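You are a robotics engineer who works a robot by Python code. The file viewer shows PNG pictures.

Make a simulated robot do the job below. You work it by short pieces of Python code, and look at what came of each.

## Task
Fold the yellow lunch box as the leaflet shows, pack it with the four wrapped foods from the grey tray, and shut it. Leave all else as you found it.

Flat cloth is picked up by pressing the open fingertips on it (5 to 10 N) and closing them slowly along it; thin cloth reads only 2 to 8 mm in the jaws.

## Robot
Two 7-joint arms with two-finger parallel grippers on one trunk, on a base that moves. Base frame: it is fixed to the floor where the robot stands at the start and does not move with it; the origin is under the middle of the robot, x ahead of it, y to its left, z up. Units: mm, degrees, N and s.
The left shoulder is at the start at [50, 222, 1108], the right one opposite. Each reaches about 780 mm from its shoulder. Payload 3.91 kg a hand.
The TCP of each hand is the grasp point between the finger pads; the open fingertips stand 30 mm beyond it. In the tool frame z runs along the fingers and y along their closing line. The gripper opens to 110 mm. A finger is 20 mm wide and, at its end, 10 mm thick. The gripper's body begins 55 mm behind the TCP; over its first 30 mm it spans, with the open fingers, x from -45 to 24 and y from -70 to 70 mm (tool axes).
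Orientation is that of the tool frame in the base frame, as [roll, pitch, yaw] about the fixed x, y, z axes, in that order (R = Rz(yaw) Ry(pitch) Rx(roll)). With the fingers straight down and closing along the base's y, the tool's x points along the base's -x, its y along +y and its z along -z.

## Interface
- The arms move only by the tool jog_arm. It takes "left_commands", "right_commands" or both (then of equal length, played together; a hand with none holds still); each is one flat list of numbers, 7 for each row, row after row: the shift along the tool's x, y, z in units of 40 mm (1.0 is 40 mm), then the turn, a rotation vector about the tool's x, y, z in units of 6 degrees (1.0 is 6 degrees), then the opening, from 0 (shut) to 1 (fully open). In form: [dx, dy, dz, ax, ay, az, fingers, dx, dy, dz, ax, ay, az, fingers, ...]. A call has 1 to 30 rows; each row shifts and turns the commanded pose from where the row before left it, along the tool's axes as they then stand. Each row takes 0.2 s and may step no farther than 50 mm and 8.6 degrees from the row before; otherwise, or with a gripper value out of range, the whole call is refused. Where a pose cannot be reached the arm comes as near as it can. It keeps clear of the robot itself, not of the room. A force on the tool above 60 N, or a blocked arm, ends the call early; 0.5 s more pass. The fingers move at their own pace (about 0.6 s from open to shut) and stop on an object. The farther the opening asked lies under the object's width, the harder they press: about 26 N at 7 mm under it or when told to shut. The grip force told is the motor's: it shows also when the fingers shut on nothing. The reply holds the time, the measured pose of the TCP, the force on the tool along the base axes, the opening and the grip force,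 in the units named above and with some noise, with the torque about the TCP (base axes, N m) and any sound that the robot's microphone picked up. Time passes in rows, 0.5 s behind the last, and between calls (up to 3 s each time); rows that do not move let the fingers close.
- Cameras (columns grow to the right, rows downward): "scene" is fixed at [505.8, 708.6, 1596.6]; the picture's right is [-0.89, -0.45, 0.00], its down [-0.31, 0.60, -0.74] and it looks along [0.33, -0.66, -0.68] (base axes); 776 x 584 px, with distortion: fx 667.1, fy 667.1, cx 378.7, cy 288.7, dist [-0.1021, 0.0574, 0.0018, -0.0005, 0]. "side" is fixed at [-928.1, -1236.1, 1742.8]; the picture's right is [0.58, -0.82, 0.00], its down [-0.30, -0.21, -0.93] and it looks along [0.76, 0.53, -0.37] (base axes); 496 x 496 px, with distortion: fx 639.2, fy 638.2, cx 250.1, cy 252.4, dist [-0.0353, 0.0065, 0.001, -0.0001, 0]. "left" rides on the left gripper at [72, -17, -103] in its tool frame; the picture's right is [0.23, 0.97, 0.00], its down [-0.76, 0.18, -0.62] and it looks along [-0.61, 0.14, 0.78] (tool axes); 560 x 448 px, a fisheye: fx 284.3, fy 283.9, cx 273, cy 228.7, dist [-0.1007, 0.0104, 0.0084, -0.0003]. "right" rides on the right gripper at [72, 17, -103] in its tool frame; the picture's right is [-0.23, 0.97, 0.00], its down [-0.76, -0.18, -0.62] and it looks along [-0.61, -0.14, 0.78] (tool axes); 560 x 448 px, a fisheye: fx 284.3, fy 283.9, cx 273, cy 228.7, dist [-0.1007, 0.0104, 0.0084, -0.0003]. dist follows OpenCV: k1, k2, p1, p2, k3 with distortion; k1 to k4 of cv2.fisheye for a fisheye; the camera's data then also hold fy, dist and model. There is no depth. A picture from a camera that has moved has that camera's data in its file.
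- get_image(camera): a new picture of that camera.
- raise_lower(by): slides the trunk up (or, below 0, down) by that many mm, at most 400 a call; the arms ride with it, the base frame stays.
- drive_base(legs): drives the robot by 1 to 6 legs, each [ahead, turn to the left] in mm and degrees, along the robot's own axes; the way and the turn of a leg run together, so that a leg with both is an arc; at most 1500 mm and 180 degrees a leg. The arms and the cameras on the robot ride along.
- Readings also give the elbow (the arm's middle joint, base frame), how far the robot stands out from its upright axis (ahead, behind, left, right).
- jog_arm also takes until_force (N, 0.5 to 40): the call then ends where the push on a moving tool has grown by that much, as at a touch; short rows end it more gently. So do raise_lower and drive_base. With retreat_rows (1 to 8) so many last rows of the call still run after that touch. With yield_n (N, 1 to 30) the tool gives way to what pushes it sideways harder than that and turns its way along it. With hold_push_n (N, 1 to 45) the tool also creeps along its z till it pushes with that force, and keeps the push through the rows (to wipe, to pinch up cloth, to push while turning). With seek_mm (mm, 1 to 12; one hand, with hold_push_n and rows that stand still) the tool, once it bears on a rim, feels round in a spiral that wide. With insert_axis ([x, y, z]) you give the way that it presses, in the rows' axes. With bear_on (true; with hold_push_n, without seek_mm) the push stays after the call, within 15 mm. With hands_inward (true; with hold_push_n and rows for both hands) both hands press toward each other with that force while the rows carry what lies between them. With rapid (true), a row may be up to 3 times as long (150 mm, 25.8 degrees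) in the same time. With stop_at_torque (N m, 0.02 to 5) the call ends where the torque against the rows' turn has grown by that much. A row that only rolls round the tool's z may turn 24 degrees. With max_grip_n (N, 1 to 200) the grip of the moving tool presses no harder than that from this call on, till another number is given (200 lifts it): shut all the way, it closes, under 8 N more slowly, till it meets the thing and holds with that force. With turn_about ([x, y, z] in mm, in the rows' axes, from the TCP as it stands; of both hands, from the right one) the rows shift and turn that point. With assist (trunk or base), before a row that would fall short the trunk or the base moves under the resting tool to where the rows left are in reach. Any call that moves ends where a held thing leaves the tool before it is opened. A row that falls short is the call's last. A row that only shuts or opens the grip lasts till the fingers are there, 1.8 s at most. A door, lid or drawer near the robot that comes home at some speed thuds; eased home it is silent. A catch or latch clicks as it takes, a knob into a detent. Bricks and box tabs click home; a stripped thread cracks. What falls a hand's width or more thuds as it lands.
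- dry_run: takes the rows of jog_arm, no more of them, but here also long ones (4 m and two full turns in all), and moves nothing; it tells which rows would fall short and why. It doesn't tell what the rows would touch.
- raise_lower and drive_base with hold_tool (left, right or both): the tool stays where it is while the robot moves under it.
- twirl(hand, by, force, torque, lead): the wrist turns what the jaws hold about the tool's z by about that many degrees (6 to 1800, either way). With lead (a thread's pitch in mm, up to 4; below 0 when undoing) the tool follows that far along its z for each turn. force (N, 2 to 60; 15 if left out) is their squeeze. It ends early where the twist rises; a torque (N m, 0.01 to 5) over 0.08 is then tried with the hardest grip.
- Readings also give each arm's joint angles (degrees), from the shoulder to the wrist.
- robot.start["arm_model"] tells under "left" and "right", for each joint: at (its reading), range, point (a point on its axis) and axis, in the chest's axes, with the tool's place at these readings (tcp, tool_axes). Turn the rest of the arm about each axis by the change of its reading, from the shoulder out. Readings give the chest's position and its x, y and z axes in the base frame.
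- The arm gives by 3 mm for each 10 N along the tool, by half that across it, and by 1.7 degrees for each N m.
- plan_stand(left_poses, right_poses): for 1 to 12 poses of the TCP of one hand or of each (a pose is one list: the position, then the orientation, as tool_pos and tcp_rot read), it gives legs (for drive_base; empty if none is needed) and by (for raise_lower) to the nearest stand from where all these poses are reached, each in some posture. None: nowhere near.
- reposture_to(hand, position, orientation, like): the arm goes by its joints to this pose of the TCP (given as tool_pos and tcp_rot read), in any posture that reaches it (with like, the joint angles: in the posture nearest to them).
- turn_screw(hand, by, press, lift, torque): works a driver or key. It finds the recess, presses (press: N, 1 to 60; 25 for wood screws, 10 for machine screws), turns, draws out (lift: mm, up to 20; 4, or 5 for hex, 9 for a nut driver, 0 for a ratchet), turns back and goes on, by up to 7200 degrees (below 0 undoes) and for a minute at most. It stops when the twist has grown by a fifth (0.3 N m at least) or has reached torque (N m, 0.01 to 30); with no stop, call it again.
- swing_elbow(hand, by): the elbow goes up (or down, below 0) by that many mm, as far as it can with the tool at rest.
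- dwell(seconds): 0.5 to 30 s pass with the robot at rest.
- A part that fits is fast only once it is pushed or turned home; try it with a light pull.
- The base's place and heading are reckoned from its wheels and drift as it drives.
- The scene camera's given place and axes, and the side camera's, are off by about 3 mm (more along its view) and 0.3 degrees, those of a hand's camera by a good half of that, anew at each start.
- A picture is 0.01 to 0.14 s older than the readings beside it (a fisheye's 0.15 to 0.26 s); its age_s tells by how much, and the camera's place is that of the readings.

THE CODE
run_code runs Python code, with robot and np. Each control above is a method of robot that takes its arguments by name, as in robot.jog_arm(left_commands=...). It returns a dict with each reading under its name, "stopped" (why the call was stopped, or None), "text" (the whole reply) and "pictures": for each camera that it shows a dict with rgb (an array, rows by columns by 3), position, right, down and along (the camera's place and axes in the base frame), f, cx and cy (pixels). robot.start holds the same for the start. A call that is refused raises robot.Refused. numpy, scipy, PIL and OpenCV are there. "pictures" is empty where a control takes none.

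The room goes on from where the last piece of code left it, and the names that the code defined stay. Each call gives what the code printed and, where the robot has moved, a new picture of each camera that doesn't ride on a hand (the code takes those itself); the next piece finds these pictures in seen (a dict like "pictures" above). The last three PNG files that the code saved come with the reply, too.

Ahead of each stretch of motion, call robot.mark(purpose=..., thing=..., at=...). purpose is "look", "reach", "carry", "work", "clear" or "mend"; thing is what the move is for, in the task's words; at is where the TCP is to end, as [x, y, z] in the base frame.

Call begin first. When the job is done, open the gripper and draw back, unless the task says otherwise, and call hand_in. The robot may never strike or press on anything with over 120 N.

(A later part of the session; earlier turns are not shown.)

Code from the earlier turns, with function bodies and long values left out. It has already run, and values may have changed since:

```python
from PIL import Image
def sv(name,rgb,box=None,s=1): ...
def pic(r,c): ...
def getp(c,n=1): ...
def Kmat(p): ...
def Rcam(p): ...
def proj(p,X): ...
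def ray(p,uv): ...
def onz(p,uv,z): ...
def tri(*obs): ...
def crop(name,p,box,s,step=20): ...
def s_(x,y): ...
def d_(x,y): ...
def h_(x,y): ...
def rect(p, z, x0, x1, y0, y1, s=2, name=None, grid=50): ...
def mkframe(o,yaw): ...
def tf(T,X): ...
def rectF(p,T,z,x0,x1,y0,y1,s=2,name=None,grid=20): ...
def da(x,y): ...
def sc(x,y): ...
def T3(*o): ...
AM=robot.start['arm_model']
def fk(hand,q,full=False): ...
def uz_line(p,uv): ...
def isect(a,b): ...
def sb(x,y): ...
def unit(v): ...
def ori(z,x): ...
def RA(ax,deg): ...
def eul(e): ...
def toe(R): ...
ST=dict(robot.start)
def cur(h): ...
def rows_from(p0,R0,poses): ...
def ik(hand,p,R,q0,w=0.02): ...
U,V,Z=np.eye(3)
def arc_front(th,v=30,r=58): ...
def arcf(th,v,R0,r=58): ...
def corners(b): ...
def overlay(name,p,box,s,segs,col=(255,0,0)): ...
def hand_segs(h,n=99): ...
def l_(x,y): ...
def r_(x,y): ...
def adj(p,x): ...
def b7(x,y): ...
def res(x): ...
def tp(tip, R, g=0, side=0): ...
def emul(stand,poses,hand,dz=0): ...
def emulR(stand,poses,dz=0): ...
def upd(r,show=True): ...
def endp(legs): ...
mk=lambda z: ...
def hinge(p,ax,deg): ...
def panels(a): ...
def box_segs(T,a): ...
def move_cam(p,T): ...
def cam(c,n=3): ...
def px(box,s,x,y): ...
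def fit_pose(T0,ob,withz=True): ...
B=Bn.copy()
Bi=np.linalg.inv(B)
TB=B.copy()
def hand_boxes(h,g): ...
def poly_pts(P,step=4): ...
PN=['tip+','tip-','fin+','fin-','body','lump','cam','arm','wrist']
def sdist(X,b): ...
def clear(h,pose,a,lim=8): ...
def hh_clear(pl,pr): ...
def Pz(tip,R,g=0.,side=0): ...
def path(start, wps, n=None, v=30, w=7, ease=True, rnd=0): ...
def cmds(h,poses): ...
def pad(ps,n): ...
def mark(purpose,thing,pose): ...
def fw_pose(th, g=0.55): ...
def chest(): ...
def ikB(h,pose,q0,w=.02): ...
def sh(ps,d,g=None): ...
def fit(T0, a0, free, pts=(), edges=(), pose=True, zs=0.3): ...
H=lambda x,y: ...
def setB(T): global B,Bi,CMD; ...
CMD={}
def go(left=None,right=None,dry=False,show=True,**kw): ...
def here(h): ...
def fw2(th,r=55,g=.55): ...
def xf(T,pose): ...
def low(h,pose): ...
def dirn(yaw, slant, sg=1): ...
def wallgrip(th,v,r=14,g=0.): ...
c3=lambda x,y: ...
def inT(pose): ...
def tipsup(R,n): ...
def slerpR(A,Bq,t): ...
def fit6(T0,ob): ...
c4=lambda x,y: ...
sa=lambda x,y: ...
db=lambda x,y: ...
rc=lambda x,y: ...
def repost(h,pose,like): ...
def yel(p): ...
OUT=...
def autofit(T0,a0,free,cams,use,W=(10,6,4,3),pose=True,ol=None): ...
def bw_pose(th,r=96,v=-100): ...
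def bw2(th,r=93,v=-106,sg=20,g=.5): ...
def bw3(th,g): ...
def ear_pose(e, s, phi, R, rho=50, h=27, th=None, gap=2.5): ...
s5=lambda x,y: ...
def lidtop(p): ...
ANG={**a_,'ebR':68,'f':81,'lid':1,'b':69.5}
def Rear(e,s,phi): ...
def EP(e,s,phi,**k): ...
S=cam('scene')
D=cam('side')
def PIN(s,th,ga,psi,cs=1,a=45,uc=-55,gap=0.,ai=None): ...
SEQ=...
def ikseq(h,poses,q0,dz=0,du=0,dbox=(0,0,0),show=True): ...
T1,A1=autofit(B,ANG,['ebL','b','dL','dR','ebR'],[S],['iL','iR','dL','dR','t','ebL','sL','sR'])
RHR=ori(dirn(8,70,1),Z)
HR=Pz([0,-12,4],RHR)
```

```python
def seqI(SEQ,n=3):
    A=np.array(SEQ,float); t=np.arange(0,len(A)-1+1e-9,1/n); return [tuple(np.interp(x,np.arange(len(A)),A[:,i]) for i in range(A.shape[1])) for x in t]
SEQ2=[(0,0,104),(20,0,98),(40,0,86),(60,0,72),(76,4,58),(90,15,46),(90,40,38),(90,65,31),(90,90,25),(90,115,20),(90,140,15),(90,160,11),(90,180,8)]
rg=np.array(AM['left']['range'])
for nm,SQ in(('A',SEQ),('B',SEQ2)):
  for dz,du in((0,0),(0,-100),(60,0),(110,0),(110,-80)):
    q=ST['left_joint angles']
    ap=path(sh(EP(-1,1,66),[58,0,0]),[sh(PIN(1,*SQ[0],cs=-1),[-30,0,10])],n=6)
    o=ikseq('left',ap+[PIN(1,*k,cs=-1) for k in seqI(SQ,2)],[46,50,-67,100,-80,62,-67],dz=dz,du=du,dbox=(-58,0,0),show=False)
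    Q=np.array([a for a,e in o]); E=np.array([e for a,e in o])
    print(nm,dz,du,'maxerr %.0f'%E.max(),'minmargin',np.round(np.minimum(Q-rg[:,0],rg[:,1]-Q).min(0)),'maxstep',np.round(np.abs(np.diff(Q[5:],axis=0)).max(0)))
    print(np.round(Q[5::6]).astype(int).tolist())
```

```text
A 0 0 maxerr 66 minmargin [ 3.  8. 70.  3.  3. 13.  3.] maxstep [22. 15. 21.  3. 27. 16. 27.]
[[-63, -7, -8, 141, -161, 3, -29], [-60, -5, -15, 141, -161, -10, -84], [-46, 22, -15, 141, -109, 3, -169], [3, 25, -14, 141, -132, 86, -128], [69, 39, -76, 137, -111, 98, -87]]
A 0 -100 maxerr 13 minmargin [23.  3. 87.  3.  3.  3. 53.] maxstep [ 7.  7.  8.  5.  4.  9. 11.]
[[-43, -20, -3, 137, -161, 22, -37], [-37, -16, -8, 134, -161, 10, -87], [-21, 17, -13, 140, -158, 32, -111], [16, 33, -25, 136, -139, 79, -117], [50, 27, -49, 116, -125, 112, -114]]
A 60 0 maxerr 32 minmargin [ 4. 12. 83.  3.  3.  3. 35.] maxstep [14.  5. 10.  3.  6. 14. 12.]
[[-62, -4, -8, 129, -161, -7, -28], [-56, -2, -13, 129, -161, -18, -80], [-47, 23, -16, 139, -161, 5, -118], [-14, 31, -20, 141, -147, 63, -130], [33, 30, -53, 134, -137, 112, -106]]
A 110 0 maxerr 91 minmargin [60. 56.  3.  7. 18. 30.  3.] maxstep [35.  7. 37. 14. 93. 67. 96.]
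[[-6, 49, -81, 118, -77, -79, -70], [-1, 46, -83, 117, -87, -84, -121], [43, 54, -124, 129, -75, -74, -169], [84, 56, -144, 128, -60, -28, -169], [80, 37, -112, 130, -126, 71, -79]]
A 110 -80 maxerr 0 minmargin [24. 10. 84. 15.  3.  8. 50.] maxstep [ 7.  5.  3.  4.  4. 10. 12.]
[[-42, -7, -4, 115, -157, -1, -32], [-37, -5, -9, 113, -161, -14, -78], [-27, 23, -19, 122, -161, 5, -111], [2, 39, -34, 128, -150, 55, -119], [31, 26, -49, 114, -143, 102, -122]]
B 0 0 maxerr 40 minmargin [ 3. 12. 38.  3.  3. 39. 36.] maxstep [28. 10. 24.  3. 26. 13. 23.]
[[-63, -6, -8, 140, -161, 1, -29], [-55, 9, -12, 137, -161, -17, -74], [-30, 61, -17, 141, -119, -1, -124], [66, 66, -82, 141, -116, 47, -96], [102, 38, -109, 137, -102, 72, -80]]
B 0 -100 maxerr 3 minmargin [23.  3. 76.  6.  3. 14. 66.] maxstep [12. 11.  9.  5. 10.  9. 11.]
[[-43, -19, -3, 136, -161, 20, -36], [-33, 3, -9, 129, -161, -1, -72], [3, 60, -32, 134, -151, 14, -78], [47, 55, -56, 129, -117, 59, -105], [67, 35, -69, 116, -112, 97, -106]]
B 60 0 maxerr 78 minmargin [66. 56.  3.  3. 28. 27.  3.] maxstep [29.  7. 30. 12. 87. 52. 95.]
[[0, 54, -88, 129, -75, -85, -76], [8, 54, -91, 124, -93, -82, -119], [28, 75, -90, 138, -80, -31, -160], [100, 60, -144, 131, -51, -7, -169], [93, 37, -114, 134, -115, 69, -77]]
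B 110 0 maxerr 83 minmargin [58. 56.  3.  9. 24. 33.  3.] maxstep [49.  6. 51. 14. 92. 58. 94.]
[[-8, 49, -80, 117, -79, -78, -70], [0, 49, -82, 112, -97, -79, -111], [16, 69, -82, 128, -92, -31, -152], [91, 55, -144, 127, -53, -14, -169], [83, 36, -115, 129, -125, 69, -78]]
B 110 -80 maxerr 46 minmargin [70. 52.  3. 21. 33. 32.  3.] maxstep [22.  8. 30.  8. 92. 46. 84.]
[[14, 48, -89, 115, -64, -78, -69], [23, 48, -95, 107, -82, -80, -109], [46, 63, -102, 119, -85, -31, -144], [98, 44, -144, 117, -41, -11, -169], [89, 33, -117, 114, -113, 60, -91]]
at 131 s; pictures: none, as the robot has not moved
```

```python
def PD(s,th,ga,sg,psi,g=None,a=47,uc=-52,cs=-1,gap=0.):
    w=lambda t:np.cos(np.radians(t))*s*V+np.sin(np.radians(t))*Z
    o=lambda t:np.sin(np.radians(t))*s*V-np.cos(np.radians(t))*Z
    al=th+ga
    if sg is None: sg=th+ga/2-90
    S1=np.array([uc,s*123.5,-1.5])+72.5*w(th); S2=S1+7*w(th+ga/2)
    n=-w(sg); c=w(sg+90); p=np.radians(psi)
    Pi=lambda r:S2+r*w(al)+(1.5+gap)*o(al)
    Pc=Pi(a) if al>=sg+90 else Pi(a+10)-10*c
    if al<sg: Pc=Pc-c*(74-a-10)*np.sin(np.radians(sg-al))
    if g is None: g=np.linalg.norm(Pi(a)-(S1-a*w(th)+(1.5+gap)*o(th)))
    z=np.cos(p)*n+np.sin(p)*U; e=np.cos(p)*U-np.sin(p)*n
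    tip=Pc-c*g/2-n*10*abs(np.sin(p))
    return Pz(tip,ori(z,cs*e),g/110)
SD=[(0,0,25,14,0),(10,6,23,14,6),(22,12,20,14,20),(36,17,17,14,40),(52,22,14,13,65),(68,26,12,12,88),(84,30,None,11,None),(90,40,None,10,None),(91,64,None,8,None),(91,92,None,6,None),(91,120,None,5,None),(90,150,None,4,None),(90,180,None,3,None)]
def tableclear(h,pose,ue):
    p,R,g=pose; best=(1e9,'')
    for n,b in zip(PN,hand_boxes(h,g)):
        G=np.stack(np.meshgrid(*[np.linspace(*r,7) for r in b]),-1).reshape(-1,3)@R.T+p
        du=np.maximum(ue-G[:,0],0); dz=np.maximum(G[:,2]+3,0); d=np.hypot(du,dz).min()
        best=min(best,(round(d),n))
    return best
for dz in(0,100):
    print('dz',dz)
    ap=path(sh(EP(-1,1,66),[65,0,0]),[PD(1,*SD[0])],n=5)
    ikseq('left',ap+[PD(1,*k) for k in SD],[63,60,-74,112,-67,63,-62],dz=dz,dbox=(-65,0,0))
for k in SD:
    p=PD(1,*k); a=dict(ANG); a.update(sL=k[0],iL=k[1],ebL=70 if k[0]<70 else 90,efL=80 if k[0]<70 else 90)
    if k[1]>100: a.update(f=88,b=88)
    print(k[:2],np.round(p[0]+30*p[1][:,2]),'g %.0f'%(p[2]*110),tableclear('left',p,-33),clear('left',p,a,6),hh_clear(p,HR))
```

```text
dz 0
   [ 60  69 -73 117 -69  58 -75] 0
   [  52   81  -74  122  -63   44 -110] 0
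   [  47   90  -80  122  -40   34 -163] 0
   [ 115  105 -144  125  -53   42 -169] 32
   [ 121  115 -144  126  -61   51 -169] 52
   [ 121  115 -144  126  -61   51 -169] 52
   [ 147  144 -144  122  -69   84 -169] 32
   [ 149  144 -144  124  -66   83 -165] 27
   [ 149  144 -144  128  -64   80 -161] 30
   [ 146  144 -144  134  -64   76 -158] 45
   [ 120  102 -144  139  -43   33 -169] 40
   [ -19   57   -6  131  -56   44 -169] 0
   [  -8   63  -13  136  -72   41 -150] 0
   [   7   61  -22  140  -91   53 -129] 0
   [  23   53  -32  141 -102   72 -114] 0
   [  35   45  -41  140 -109   89 -105] 0
   [  44   37  -50  138 -112  104  -98] 0
   [  59   32  -65  133 -109  112  -89] 0
dz 100
   [ 50  64 -78 108 -73  49 -86] 0
   [  38   73  -74  111  -65   36 -122] 0
   [   2   74  -42  108  -49   36 -169] 0
   [ -21   28   17  106  -90   83 -169] 24
   [ -22   29   18  108  -90   83 -169] 54
   [ -22   29   18  108  -90   83 -169] 54
   [ -19   22   25  109  -90   94 -169] 42
   [ -15   14   31  110  -90  103 -169] 29
   [ -13    8   33  112  -90  107 -169] 18
   [ -13    5   30  115  -90  106 -169] 9
   [ -16    5   23  117  -90   99 -169] 8
   [ -18    6   14  117  -90   91 -169] 11
   [ -18    8   10  122 -100   89 -166] 0
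   [ -14   10    3  128 -113   92 -158] 0
   [  -9   12   -6  131 -127   98 -149] 0
   [  -3   13  -16  133 -141  106 -142] 0
   [   7   18  -30  131 -148  112 -132] 0
   [  31   29  -58  127 -138  112 -108] 0
(0, 0) [-52. 269. -18.] g 0 (9, 'tip+') ['tip-/iL 4'] (270, 'tip-', 'tip-')
(10, 6) [-52. 265.  14.] g 6 (11, 'tip+') ['tip-/iL 3'] (259, 'tip-', 'cam')
(22, 12) [-52. 254.  42.] g 20 (27, 'body') ['tip-/iL 3'] (233, 'tip-', 'cam')
(36, 17) [-52. 234.  63.] g 40 (39, 'tip+') ['tip-/iL 2'] (202, 'tip-', 'cam')
(52, 22) [-52. 201.  76.] g 65 (39, 'tip+') ['tip-/iL 2'] (164, 'tip-', 'cam')
(68, 26) [-52. 163.  77.] g 88 (29, 'tip+') ['tip-/iL 2'] (125, 'tip-', 'cam')
(84, 30) [-52. 122.  73.] g 99 (20, 'tip+') ['tip+/sL 2', 'tip-/iL 2'] (91, 'tip-', 'cam')
(90, 40) [-52. 110.  70.] g 96 (21, 'tip+') ['tip+/efL 5', 'tip+/sL 2', 'tip-/iL 1'] (75, 'tip-', 'cam')
(91, 64) [-52. 102.  62.] g 88 (22, 'tip+') ['tip+/efL 5', 'tip+/sL 2', 'tip-/iL 1'] (71, 'tip-', 'cam')
(91, 92) [-52.  98.  50.] g 74 (24, 'tip+') ['tip+/efL 5', 'tip+/sL 2', 'tip-/iL 1'] (75, 'tip-', 'body')
(91, 120) [-52. 100.  39.] g 57 (25, 'tip+') ['tip+/efL 5', 'tip+/sL 2', 'tip-/iL 0'] (67, 'body', 'cam')
(90, 150) [-52. 109.  29.] g 34 (27, 'tip+') ['tip+/efL 5', 'tip+/sL 2', 'tip-/iL 1'] (56, 'body', 'cam')
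(90, 180) [-52. 120.  25.] g 10 (29, 'tip+') ['tip+/efL 5', 'tip-/efL 5', 'fin+/efL 5', 'fin-/efL 5', 'tip+/sL 1', 'fin+/sL 1', 'fin+/spL 2', 'fin-/spL 2', 'tip-/iL 1', 'fin-/iL 1'] (45, 'body', 'cam')
at 131 s; pictures: none, as the robot has not moved
```

```python
for h,s in(('left',1),('right',-1)):
  for dz in(0,100):
    print(h,'dz',dz)
    ap=path(sh(EP(-1,s,66),[65,0,0]),[PD(s,*SD[0],cs=1)],n=4)
    ikseq(h,ap+[PD(s,*k,cs=1) for k in SD[2::2]],[63,60,-74,112,-67,63,-62],dz=dz,dbox=(-65,0,0))
for k in SD:
    p=PD(1,*k,cs=1); a=dict(ANG); a.update(sL=k[0],iL=k[1],ebL=70 if k[0]<70 else 90,efL=80 if k[0]<70 else 90)
    if k[1]>100: a.update(f=88,b=88)
    print(k[:2],np.round(p[0]+30*p[1][:,2]),'g %.0f'%(p[2]*110),tableclear('left',p,-33),[c for c in clear('left',p,a,25) if c[:3] not in('tip','fin')],hh_clear(p,HR))
p=PD(1,*SD[0],cs=1)
for n,b in zip(PN,hand_boxes('left',0)):
    G=corners(b)@p[1].T+p[0]; print(n,np.round(G.min(0)),np.round(G.max(0)))
# tray outline in the box frame
print([np.round(tf(Bi,onz(S,np.array(q)/2-.5,TB[2,3]+12))) for q in [(790,945),(602,768),(207,1035),(580,1165)]])
```

```text
left dz 0
   [ 59  69 -74 112 -58  60 -55] 0
   [ 50  82 -79 113 -37  50 -47] 0
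   [ 45  90 -85 113 -18  44 -44] 0
   [ 42  94 -88 114 -10  43 -43] 0
   [ 45  99 -84 120  -7  45 -37] 0
   [ 47  96 -83 127  -4  40 -35] 0
   [ 45  82 -83 131  -2  27 -37] 0
   [ 63  77 -85 140 -80  28  48] 0
   [  77   58  -87  140 -101   61   83] 0
   [ 88  37 -94 133 -98  88  96] 0
left dz 100
   [ 49  63 -78 102 -60  53 -67] 0
   [ 37  72 -77  99 -36  48 -61] 0
   [ 28  77 -78  97 -15  45 -57] 0
   [ 24  79 -79  97  -6  44 -56] 0
   [ 25  85 -77 106  -3  45 -53] 0
   [ 26  83 -76 113  -1  40 -51] 0
   [ 27  71 -77 115  -2  32 -50] 0
   [ 48  70 -89 128 -81  19  32] 0
   [  55   56  -86  132 -120   55   78] 0
   [  65   37  -93  127 -120   88   91] 0
right dz 0
   [ 58  75 -74 108 -53  64 -63] 0
   [ 50  86 -79 107 -32  57 -54] 0
   [ 45  93 -86 106 -16  53 -48] 0
   [ 43  95 -89 106  -8  52 -45] 0
   [ 46 101 -85 113  -6  55 -39] 0
   [ 47 100 -84 121  -3  50 -36] 0
   [ 46  89 -84 127   0  38 -39] 0
   [ 58  86 -81 137 -60  32  26] 0
   [ 71  70 -81 141 -95  61  71] 0
   [  83   48  -89  137 -100   91   89] 0
right dz 100
   [ 48  67 -77  98 -55  57 -75] 0
   [ 37  74 -78  93 -31  55 -67] 0
   [ 29  79 -80  90 -12  53 -61] 0
   [ 26  80 -82  90  -4  52 -57] 0
   [ 28  87 -80  99  -2  54 -54] 0
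   [ 29  86 -79 108   1  50 -52] 0
   [ 29  76 -79 112   1  41 -52] 0
   [ 52  78 -94 126 -55  22   5] 0
   [  57   66  -88  133 -113   50   68] 0
   [  66   47  -95  131 -120   84   86] 0
(0, 0) [-52. 269. -18.] g 0 (7, 'cam') [] (270, 'tip+', 'tip-')
(10, 6) [-52. 265.  14.] g 6 (11, 'tip-') [] (259, 'tip+', 'cam')
(22, 12) [-52. 254.  42.] g 20 (27, 'body') [] (233, 'tip+', 'cam')
(36, 17) [-52. 234.  63.] g 40 (39, 'tip-') [] (202, 'tip+', 'cam')
(52, 22) [-52. 201.  76.] g 65 (39, 'tip-') [] (164, 'tip+', 'cam')
(68, 26) [-52. 163.  77.] g 88 (29, 'tip-') [] (125, 'tip+', 'cam')
(84, 30) [-52. 122.  73.] g 99 (20, 'tip-') [] (91, 'tip+', 'cam')
(90, 40) [-52. 110.  70.] g 96 (21, 'tip-') [] (75, 'tip+', 'cam')
(91, 64) [-52. 102.  62.] g 88 (22, 'tip-') [] (71, 'tip+', 'cam')
(91, 92) [-52.  98.  50.] g 74 (24, 'tip-') [] (75, 'tip+', 'body')
(91, 120) [-52. 100.  39.] g 57 (25, 'tip-') [] (67, 'body', 'cam')
(90, 150) [-52. 109.  29.] g 34 (27, 'tip-') [] (56, 'body', 'cam')
(90, 180) [-52. 120.  25.] g 10 (29, 'tip+') [] (45, 'body', 'cam')
tip+ [-68. 263. -19.] [-42. 294.   3.]
tip- [-68. 267. -28.] [-42. 298.  -6.]
fin+ [-83. 283.  -8.] [-47. 347.  32.]
fin- [-83. 289. -22.] [-47. 353.  18.]
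body [-109.  317.  -36.] [-50. 422.  95.]
lump [-133.  341.   -2.] [-101.  411.   66.]
cam [-35. 386.   4.] [ 14. 449.  62.]
arm [-71. 397.  24.] [-18. 434.  58.]
wrist [-146.  370.    4.] [-54. 516. 123.]
[array([-47., 379.,  12.]), array([148., 373.,  12.]), array([153., 680.,  12.]), array([-66., 565.,  12.])]
at 131 s; pictures: none, as the robot has not moved
```

```python
setB(B@mkframe([-.1,1.0,0],.35)); ANG.update(ebL=-3,b=69.8,dL=-9,dR=-1)
p0=EP(1,1,-20)
mark('reach','yellow lunch box (left back ear)',p0)
r=upd(robot.raise_lower(by=100))
for h in('left','right'): CMD[h]=cur(h)
R0=p0[1]
wl=[Pz([25,165,85],slerpR(here('left')[1],R0,.6)),Pz([85,222,52],R0),Pz([116,205,32],R0),p0]
PL=path(here('left'),wl,v=36,w=7.5,rnd=.5)
wr=[Pz([-5,-50,95],slerpR(here('right')[1],RHR,.8)),Pz([0,-12,25],RHR),Pz([0,-12,-8],RHR)]
PR=path(here('right'),wr,n=len(PL),v=30,rnd=.5)
for a,b in zip(PL,PR): print(np.round(a[0]+30*a[1][:,2]),clear('left',a,ANG,10),np.round(b[0]+30*b[1][:,2]),clear('right',b,ANG,10),hh_clear(a,b)[0])
go(PL,PR,dry=True)
```

```text
box in table frame [-13.65  96.76   0.  ] yaw 1.4
t=133.0 stop=None
 l tip(B)=[-44.3  59.5  91.7] F(B)=[-0.1 -0.4  0.2] T=[-0.01 -0.    0.03] open=0.0 gf=20.9 q=[  67   53  -88  118  -88   40 -110]
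 r tip(B)=[ -33.  -168.3  129.4] F(B)=[ 0.2 -0.   0.6] T=[ 0.   -0.01  0.02] open=0.0 gf=20.2 q=[ 59  67 -66 106 -63  72 -71]
[-38.  69.  91.] [] [ -31. -159.  127.] [] 213
[-27.  86.  90.] [] [ -26. -141.  121.] [] 211
[-15. 104.  89.] [] [ -22. -124.  116.] [] 210
[ -4. 121.  88.] [] [ -18. -106.  111.] [] 209
[  7. 138.  87.] [] [-14. -89. 106.] [] 209
[ 19. 156.  86.] [] [-10. -71. 101.] [] 210
[ 32. 171.  81.] [] [ -6. -55.  95.] [] 202
[ 46. 185.  73.] [] [ -4. -43.  82.] [] 202
[ 61. 199.  65.] [] [ -3. -34.  65.] [] 209
[ 76. 213.  57.] [] [ -2. -25.  48.] [] 217
[ 95. 216.  45.] [] [ -1. -16.  31.] [] 214
[114. 198.  31.] ['tip+/ebL 6'] [ -0. -12.  13.] ['tip+/base 10', 'tip-/base 10'] 198
[117. 174.  25.] ['tip+/ebL 8', 'fin+/ebL 2'] [  0. -12.  -1.] ['tip+/base -3', 'tip-/base -3'] 179
[118. 163.  23.] ['tip+/ebL 9', 'fin+/ebL 2', 'cam/dL 3'] [  0. -12.  -8.] ['tip+/base -5', 'tip-/base -5'] 170
14 rows: every row is in reach
at 133 s; pictures: scene, side
```

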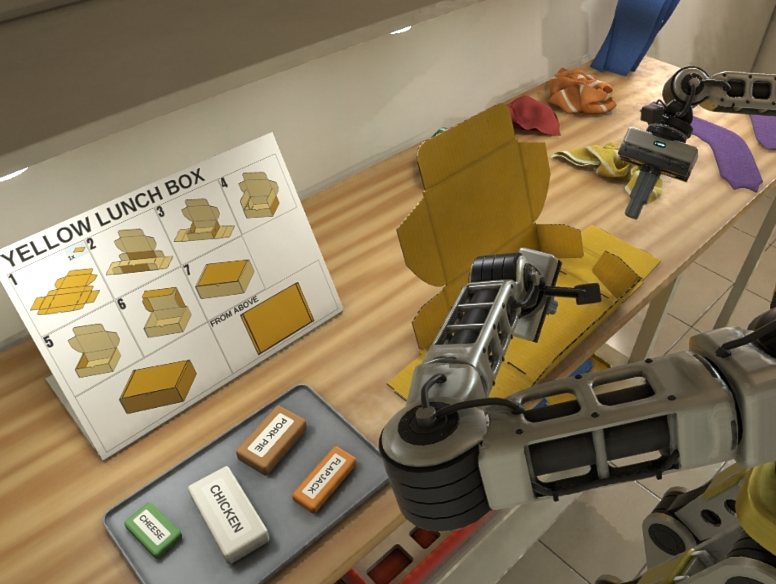

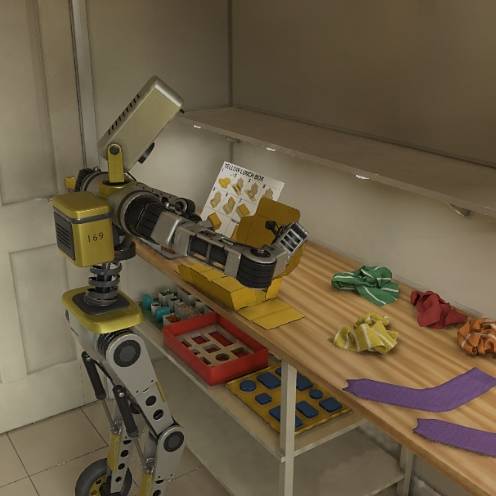

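```python
p1=sh(p0,[3,5,0])
wl=[Pz([25,165,85],slerpR(here('left')[1],R0,.6)),Pz([88,226,52],R0),Pz([122,210,32],R0),p1]
PL=path(here('left'),wl,v=36,w=7.5,rnd=.5)
PR=path(here('right'),wr,n=len(PL),v=30,rnd=.5)
print([clear('left',a,ANG,7) for a in PL][-5:])
mark('reach','yellow lunch box (left back ear)',p1)
r=go(PL,PR)
S=cam('scene'); L=cam('left')
overlay('o.png',S,(360,80,700,440),3,box_segs(B,ANG)); overlay('l.png',L,(0,0,560,448),2,box_segs(B,ANG))
```

```text
[[], [], [], ['fin+/ebL 6'], ['fin+/ebL 5']]
t=136.9 stop=None
 l tip(B)=[123.  167.7  25.3] F(B)=[-0.9 -0.2  0.4] T=[ 0.   -0.06  0.  ] open=0.0 gf=20.4 q=[ 68  34 -85  51 -51  69 -95]
 r tip(B)=[  1.8 -11.6   2.8] F(B)=[-3.1 -4.6 21. ] T=[-0.14  0.09 -0.02] open=0.0 gf=20.4 q=[  62   33  -85  100 -109   65  -17]
  > left joints allow a turn about the tool's z of: [80.0, -290.0]
  > right joints allow a turn about the tool's z of: [230.0, -160.0]
   left meas-cmd [ 2.4 -0.1  2.3] [ 0.2 -0.2  0. ]
   right meas-cmd [ 1.7  0.3 10.8] [ 0.2 -0.4  0.4]
at 137 s; pictures: scene, side, o.png, l.png
```

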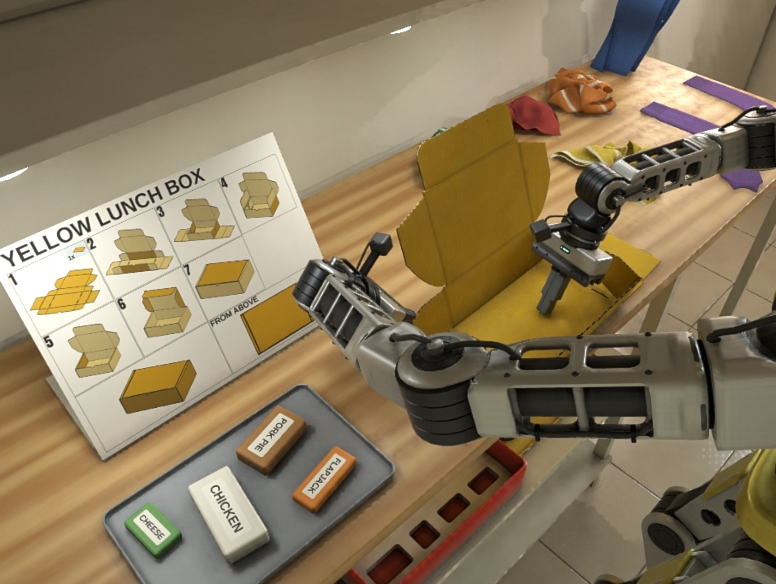

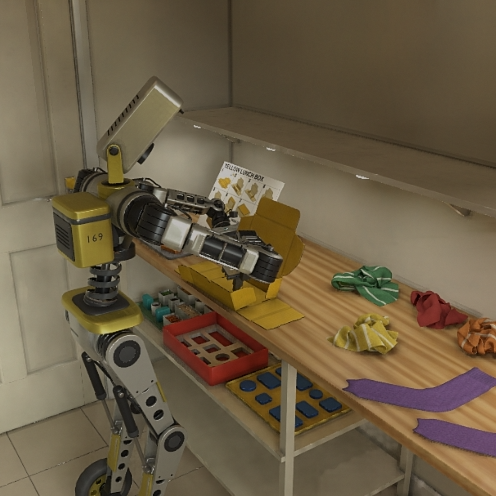

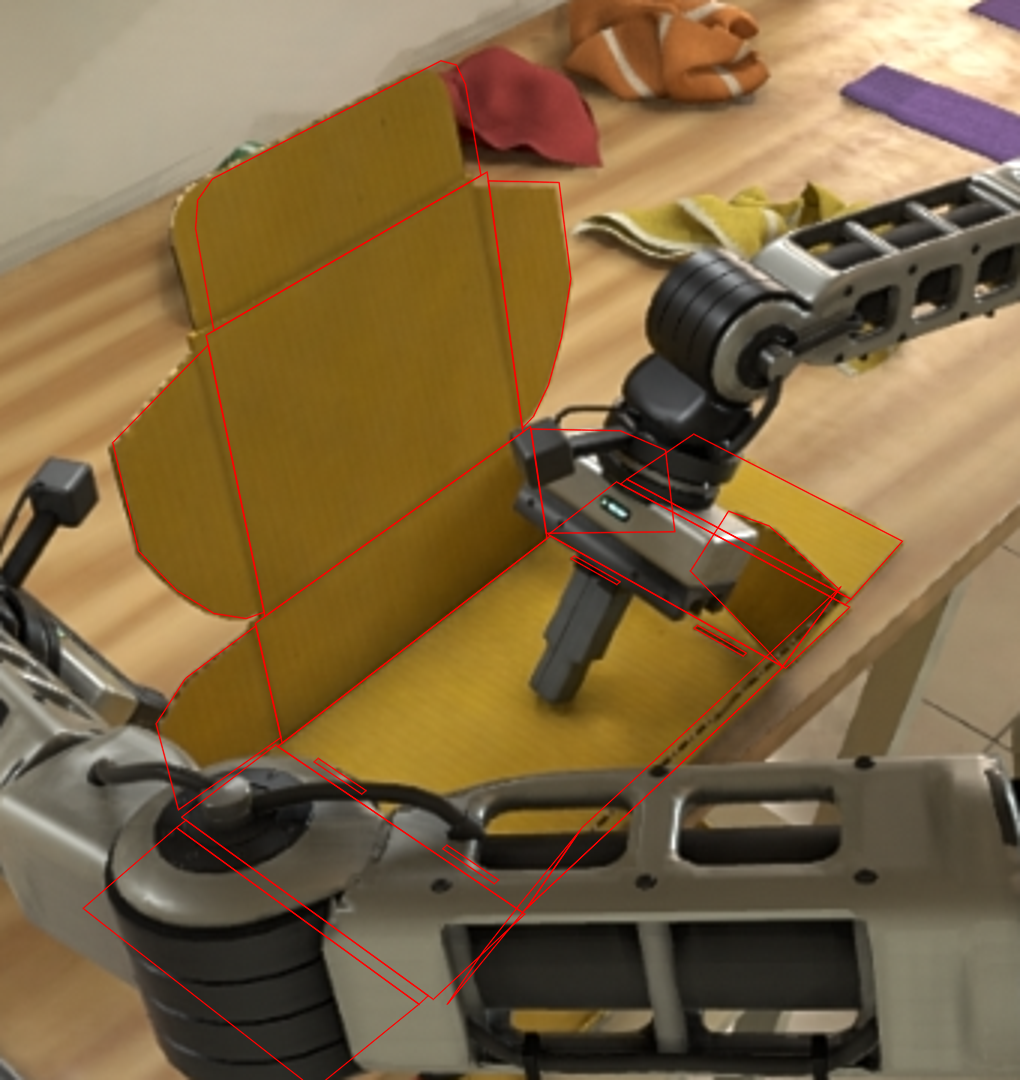

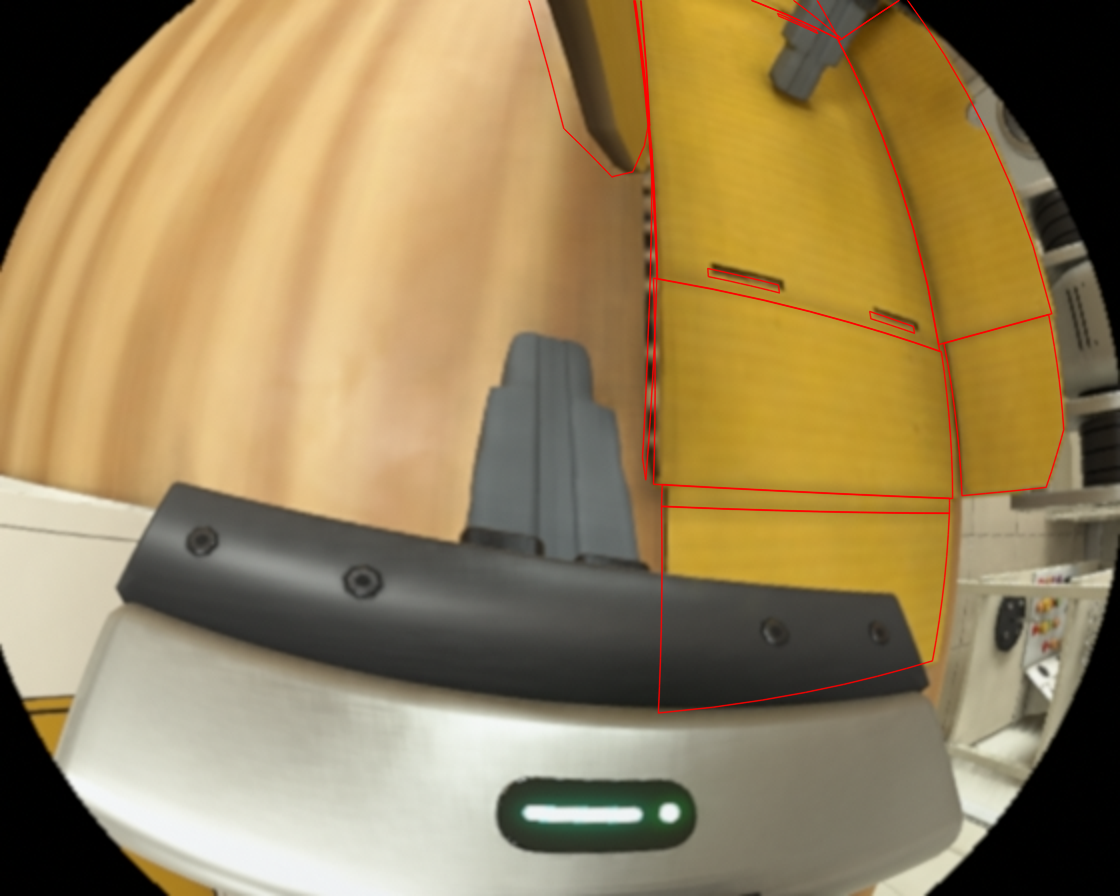

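```python
ANG.update(dL=-3,ebL=-2,efL=-5)
PL=[EP(1,1,f) for f in(-8,10,28,46,64,82,100,116,132,145,153,153)]
mark('work','yellow lunch box (left back ear)',PL[-1])
r=go(PL)
L=cam('left'); a=dict(ANG); a['ebL']=150
overlay('l.png',L,(0,0,560,448),2,box_segs(B,a))
p2=sh(EP(-1,1,-20),[-4,5,0]); R2=p2[1]
back=[EP(1,1,f) for f in(142,124,104,86)]
P2=back+path(back[-1],[Pz([28,160,33],slerpR(back[-1][1],R2,.25)),Pz([-45,215,36],slerpR(back[-1][1],R2,.8)),Pz([-108,220,30],R2),p2],v=36,w=7.5,rnd=.5)
a['ebL']=70
for p in P2: print(np.round(p[0]+30*p[1][:,2]),clear('left',p,a,8))
go(P2,dry=True)
```

```text
t=140.2 stop=None
 l tip(B)=[57.4 81.4 33.9] F(B)=[0.2 0.6 1.3] T=[-0.01  0.02 -0.03] open=0.0 gf=20.5 q=[  71   46 -100  107 -128   31   24]
 r tip(B)=[  1.8 -11.6   2.8] F(B)=[-3.9 -4.  20.4] T=[-0.11  0.13  0.01] open=0.0 gf=20.3 q=[  62   33  -85  100 -109   65  -17]
  > left joints allow a turn about the tool's z of: [250.0, -210.0]
   left meas-cmd [1.  1.1 0.5] [-0.  -0.4 -0.2]
[50. 87. 33.] ['fin-/ebL 6']
[41. 99. 33.] ['fin-/ebL -1']
[ 36. 119.  33.] ['tip+/ebL 3', 'tip-/ebL -2', 'fin+/ebL -1', 'fin-/ebL -7']
[ 38. 137.  32.] ['tip+/ebL -5', 'tip-/ebL -3', 'fin+/ebL -3', 'fin-/ebL 3']
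[ 33. 149.  33.] ['tip+/ebL -1', 'tip-/ebL 2']
[ 15. 169.  34.] []
[-10. 188.  35.] []
[-36. 207.  35.] []
[-65. 217.  34.] []
[-96. 218.  31.] []
[-112.  201.   28.] ['tip-/efL 8']
[-116.  178.   25.] ['fin-/efL 1']
[-118.  167.   24.] ['fin-/efL 2']
13 rows: every row is in reach
at 140 s; pictures: scene, side, l.png
```

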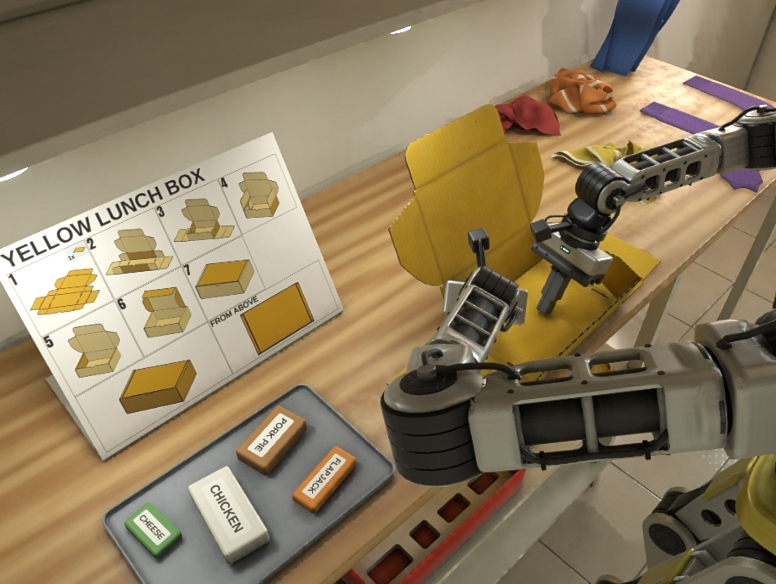

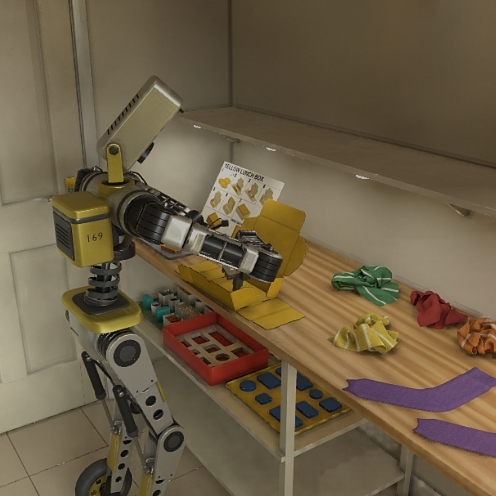

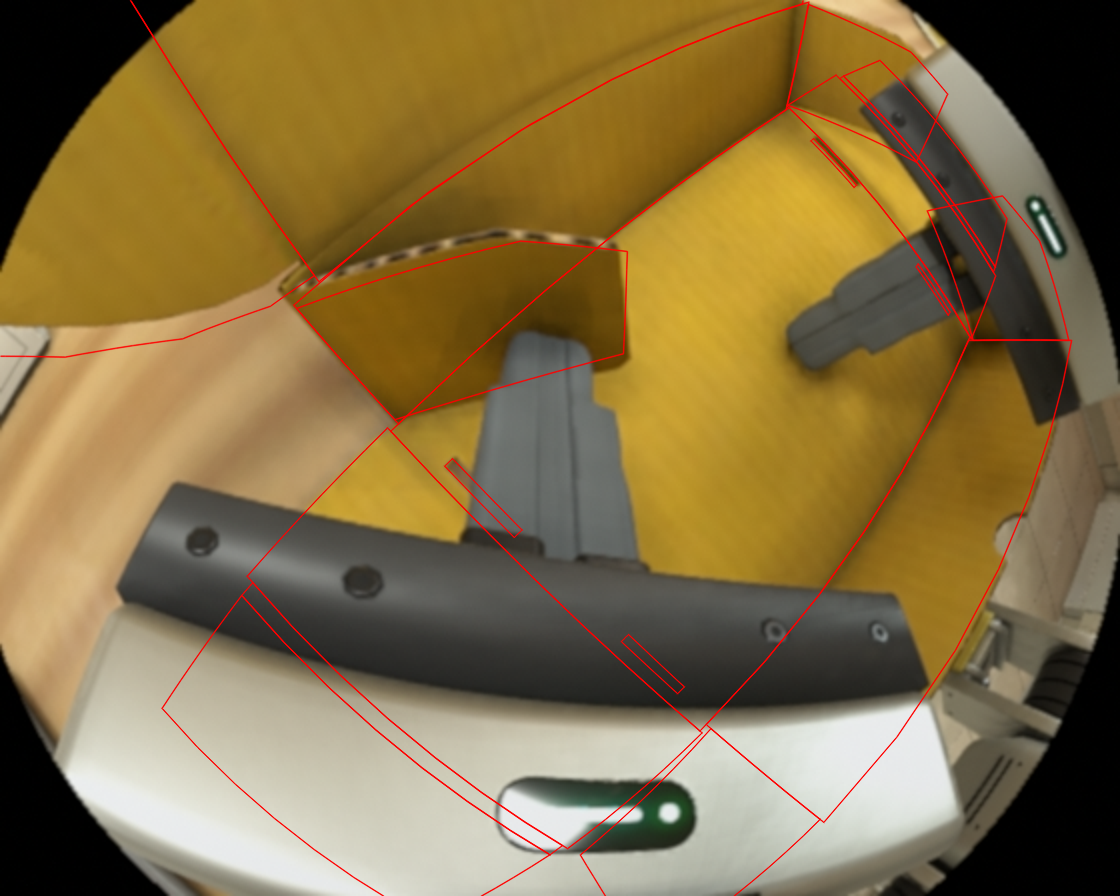

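```python
p2=sh(EP(-1,1,-20),[-7,6,0])
P2=back+path(back[-1],[Pz([30,160,33],slerpR(back[-1][1],R2,.25)),Pz([-45,215,36],slerpR(back[-1][1],R2,.8)),Pz([-114,222,30],R2),p2],v=36,w=7.5,rnd=.5)
mark('reach','yellow lunch box (left front ear)',p2)
r=go(P2)
S=cam('scene'); L=cam('left'); ANG['ebL']=72
T1,A1=autofit(B,ANG,['b','ebL','efL'],[S,L],['iL','iR','dL','dR','t','ebL','efL','sL','sR'],pose=False)
overlay('o.png',S,(360,80,700,440),3,box_segs(B,A1)); overlay('l.png',L,(0,0,560,448),2,box_segs(B,A1))
```

```text
t=143.2 stop=None
 l tip(B)=[-121.5  168.8   26.4] F(B)=[ 0.5  1.7 -0.6] T=[-0.03  0.02  0.01] open=0.0 gf=21.0 q=[  71   70 -106  121  -72   40  -69]
 r tip(B)=[  1.8 -11.6   2.8] F(B)=[-4.  -5.4 18.7] T=[-0.14  0.12 -0.01] open=0.0 gf=20.2 q=[  62   33  -85  100 -109   65  -17]
  > left joints allow a turn about the tool's z of: [100.0, -260.0]
   left meas-cmd [-0.3  0.2  2.2] [ 0.1 -0.3  0.2]
n 173 med 1.09 dpose [0. 0. 0.] {'b': 64.3, 'ebL': 65.7, 'efL': -9.0}
at 143 s; pictures: scene, side, o.png, l.png
```

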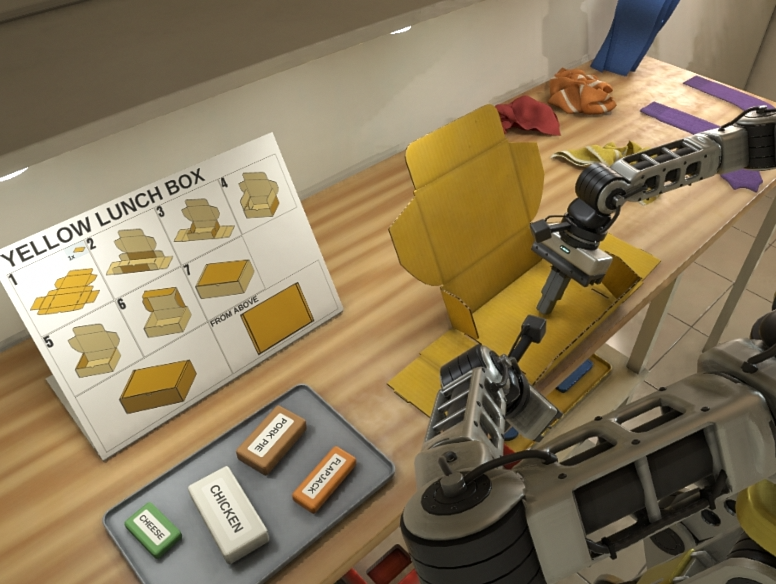

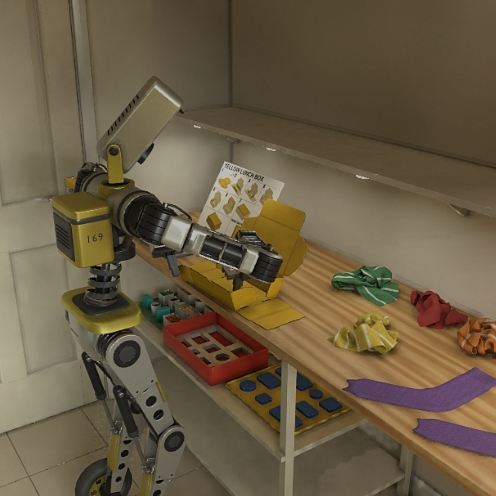

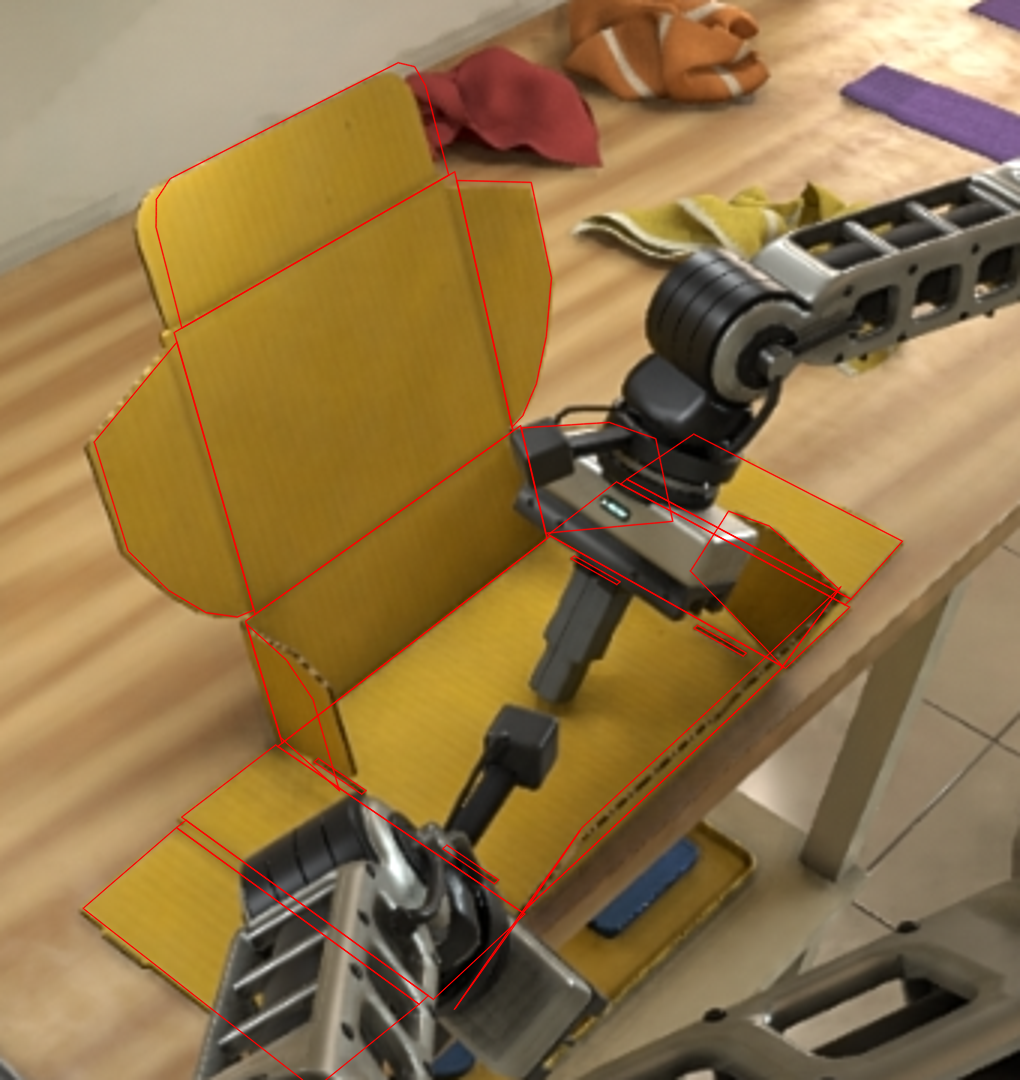

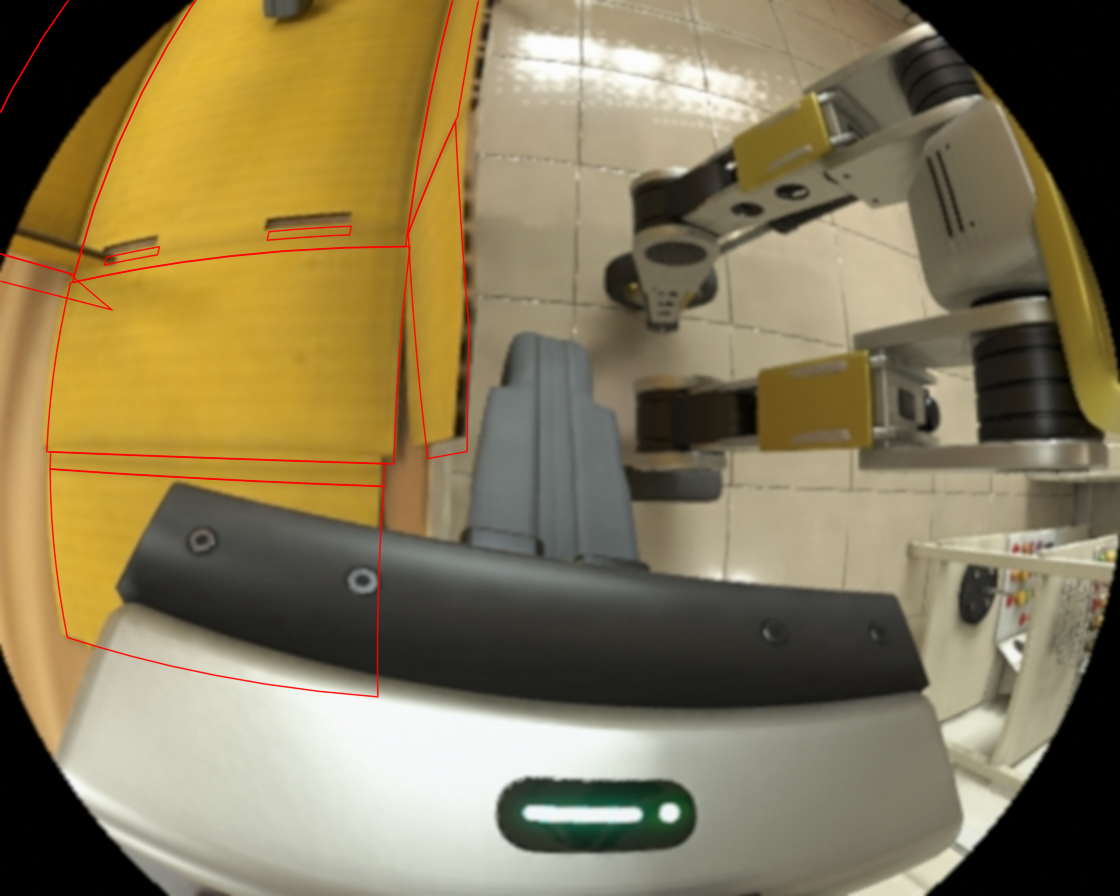

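```python
ANG.update(b=64,ebL=80,efL=-3)
PL=[EP(-1,1,f) for f in(-8,10,28,46,64,82,100,116,132,144,150,150)]
mark('work','yellow lunch box (left front ear)',PL[-1])
r=go(PL)
L=cam('left'); a=dict(ANG); a['efL']=150
overlay('l.png',L,(0,0,560,448),2,box_segs(B,a))
```

```text
t=146.0 stop=None
 l tip(B)=[-50.6  82.4  33.4] F(B)=[0.5 0.6 0.9] T=[-0.01 -0.01  0.01] open=0.0 gf=20.3 q=[  75   48 -104  106  -67   42  -65]
 r tip(B)=[  1.9 -11.6   2.8] F(B)=[-3.5 -5.  20.9] T=[-0.09  0.1  -0.05] open=0.0 gf=20.6 q=[  62   33  -85  100 -109   65  -17]
  > left joints allow a turn about the tool's z of: [110.0, -280.0]
   left meas-cmd [ 0.8 -0.5  0.1] [-0.  -0.3  0.5]
at 146 s; pictures: scene, side, l.png
```

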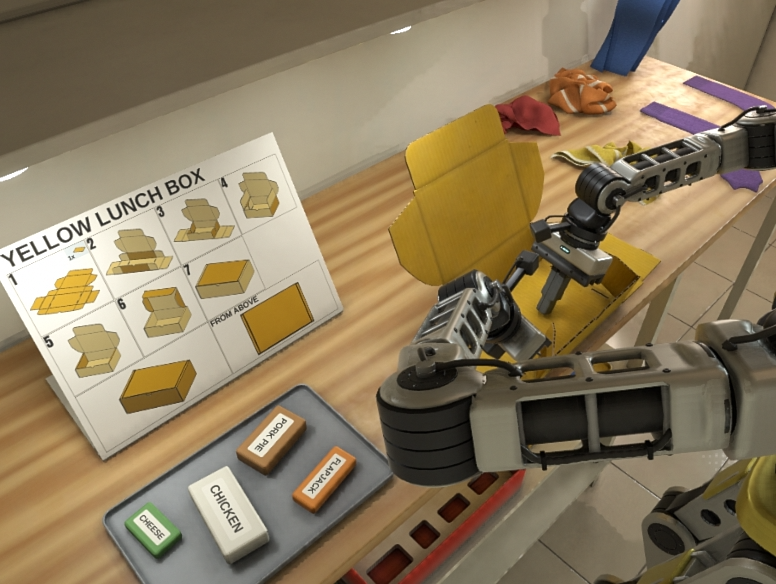

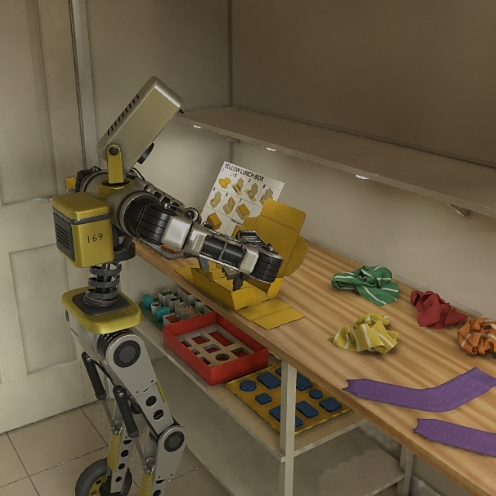

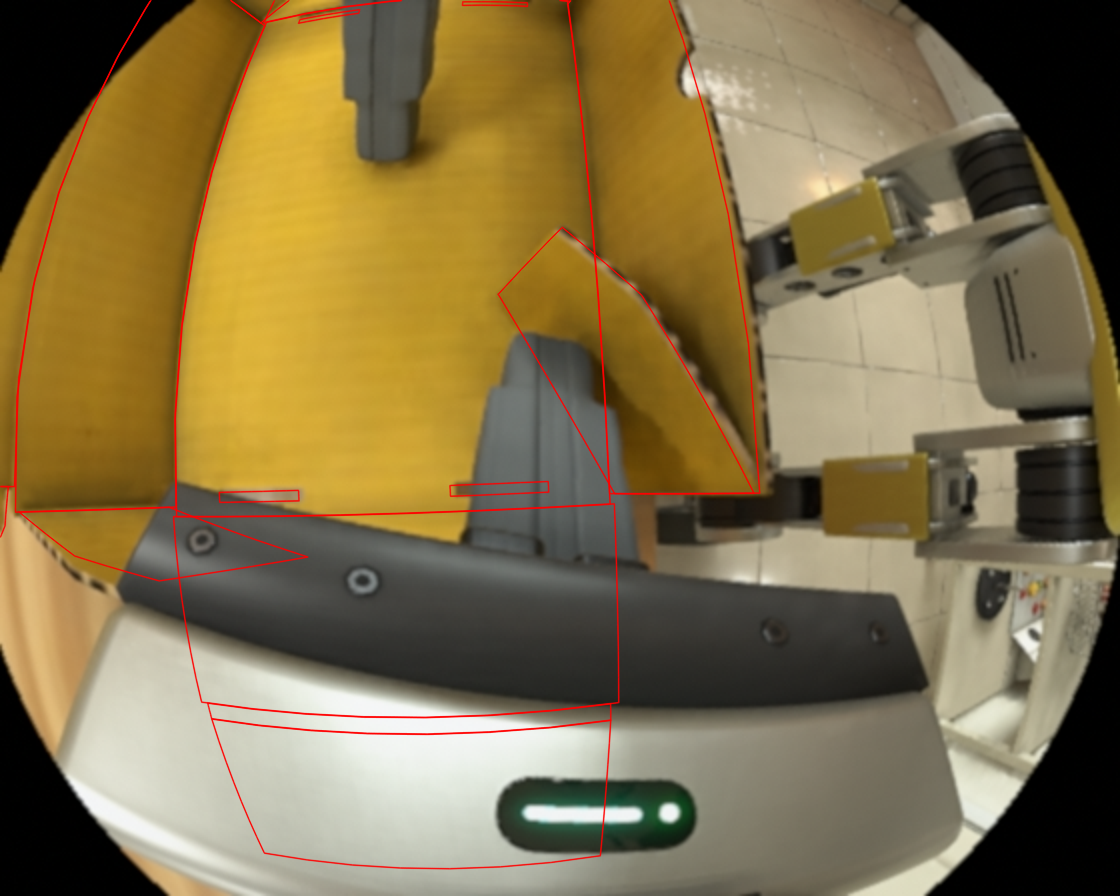

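```python
ANG.update(efL=80,f=74)
SL=hinge([0,-12,0],Z,-1.2); SL[:3,3]+=[-68,0,0]
start=PD(1,0,0,30,25,0,cs=1); pre=xf(SL,sh(start,[-14,36,24]))
back=[EP(-1,1,f) for f in(140,122,102,84)]
PL=back+path(back[-1],[Pz([-48,175,36],slerpR(back[-1][1],pre[1],.2)),pre],v=30,w=7.5,rnd=.5)
hr=here('right'); PR=[hr]*5+path(hr,[xf(SL,hr)],n=len(PL)-5)
for i,(p,q) in enumerate(zip(PL,PR)):
    d=q[0]-hr[0]; print(np.round(p[0]+30*p[1][:,2]),np.round(d[0]),clear('left',sh(p,-d),ANG,10),tableclear('left',p,-91))
go(PL,PR,dry=True)
```

```text
[-45.  90.  33.] 0.0 ['fin+/efL -7', 'fin-/efL -5'] (30, 'tip+')
[-38. 103.  33.] 0.0 ['tip+/efL 1', 'tip-/efL 3', 'fin+/efL -7', 'fin-/efL -7'] (30, 'tip+')
[-35. 119.  33.] 0.0 ['tip+/efL -5', 'tip-/efL -5', 'fin+/efL -1', 'fin-/efL -4'] (29, 'tip+')
[-37. 138.  32.] 0.0 ['tip+/efL 3', 'tip-/efL 0'] (29, 'tip+')
[-39. 145.  33.] 0.0 ['tip+/efL 9', 'tip-/efL 6'] (29, 'tip+')
[-43. 157.  34.] -3.0 [] (29, 'tip-')
[-47. 170.  35.] -8.0 [] (29, 'tip-')
[-52. 182.  35.] -13.0 [] (28, 'tip-')
[-60. 193.  33.] -18.0 [] (25, 'tip-')
[-67. 204.  31.] -23.0 [] (22, 'tip-')
[-73. 215.  28.] -28.0 [] (20, 'tip-')
[-80. 226.  26.] -33.0 [] (17, 'tip-')
[-87. 237.  24.] -38.0 [] (14, 'tip-')
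[-94. 249.  21.] -43.0 ['tip-/iL 9'] (13, 'tip-')
[-100.  261.   19.] -48.0 ['tip-/iL 6'] (15, 'tip-')
[-107.  273.   16.] -53.0 ['tip-/iL 6'] (16, 'tip-')
[-113.  285.   13.] -58.0 [] (16, 'tip-')
[-120.  297.   10.] -63.0 [] (20, 'tip-')
[-125.  306.    8.] -66.0 [] (25, 'tip-')
[-127.  310.    7.] -68.0 [] (27, 'tip-')
20 rows: every row is in reach
at 146 s; pictures: scene, side
```

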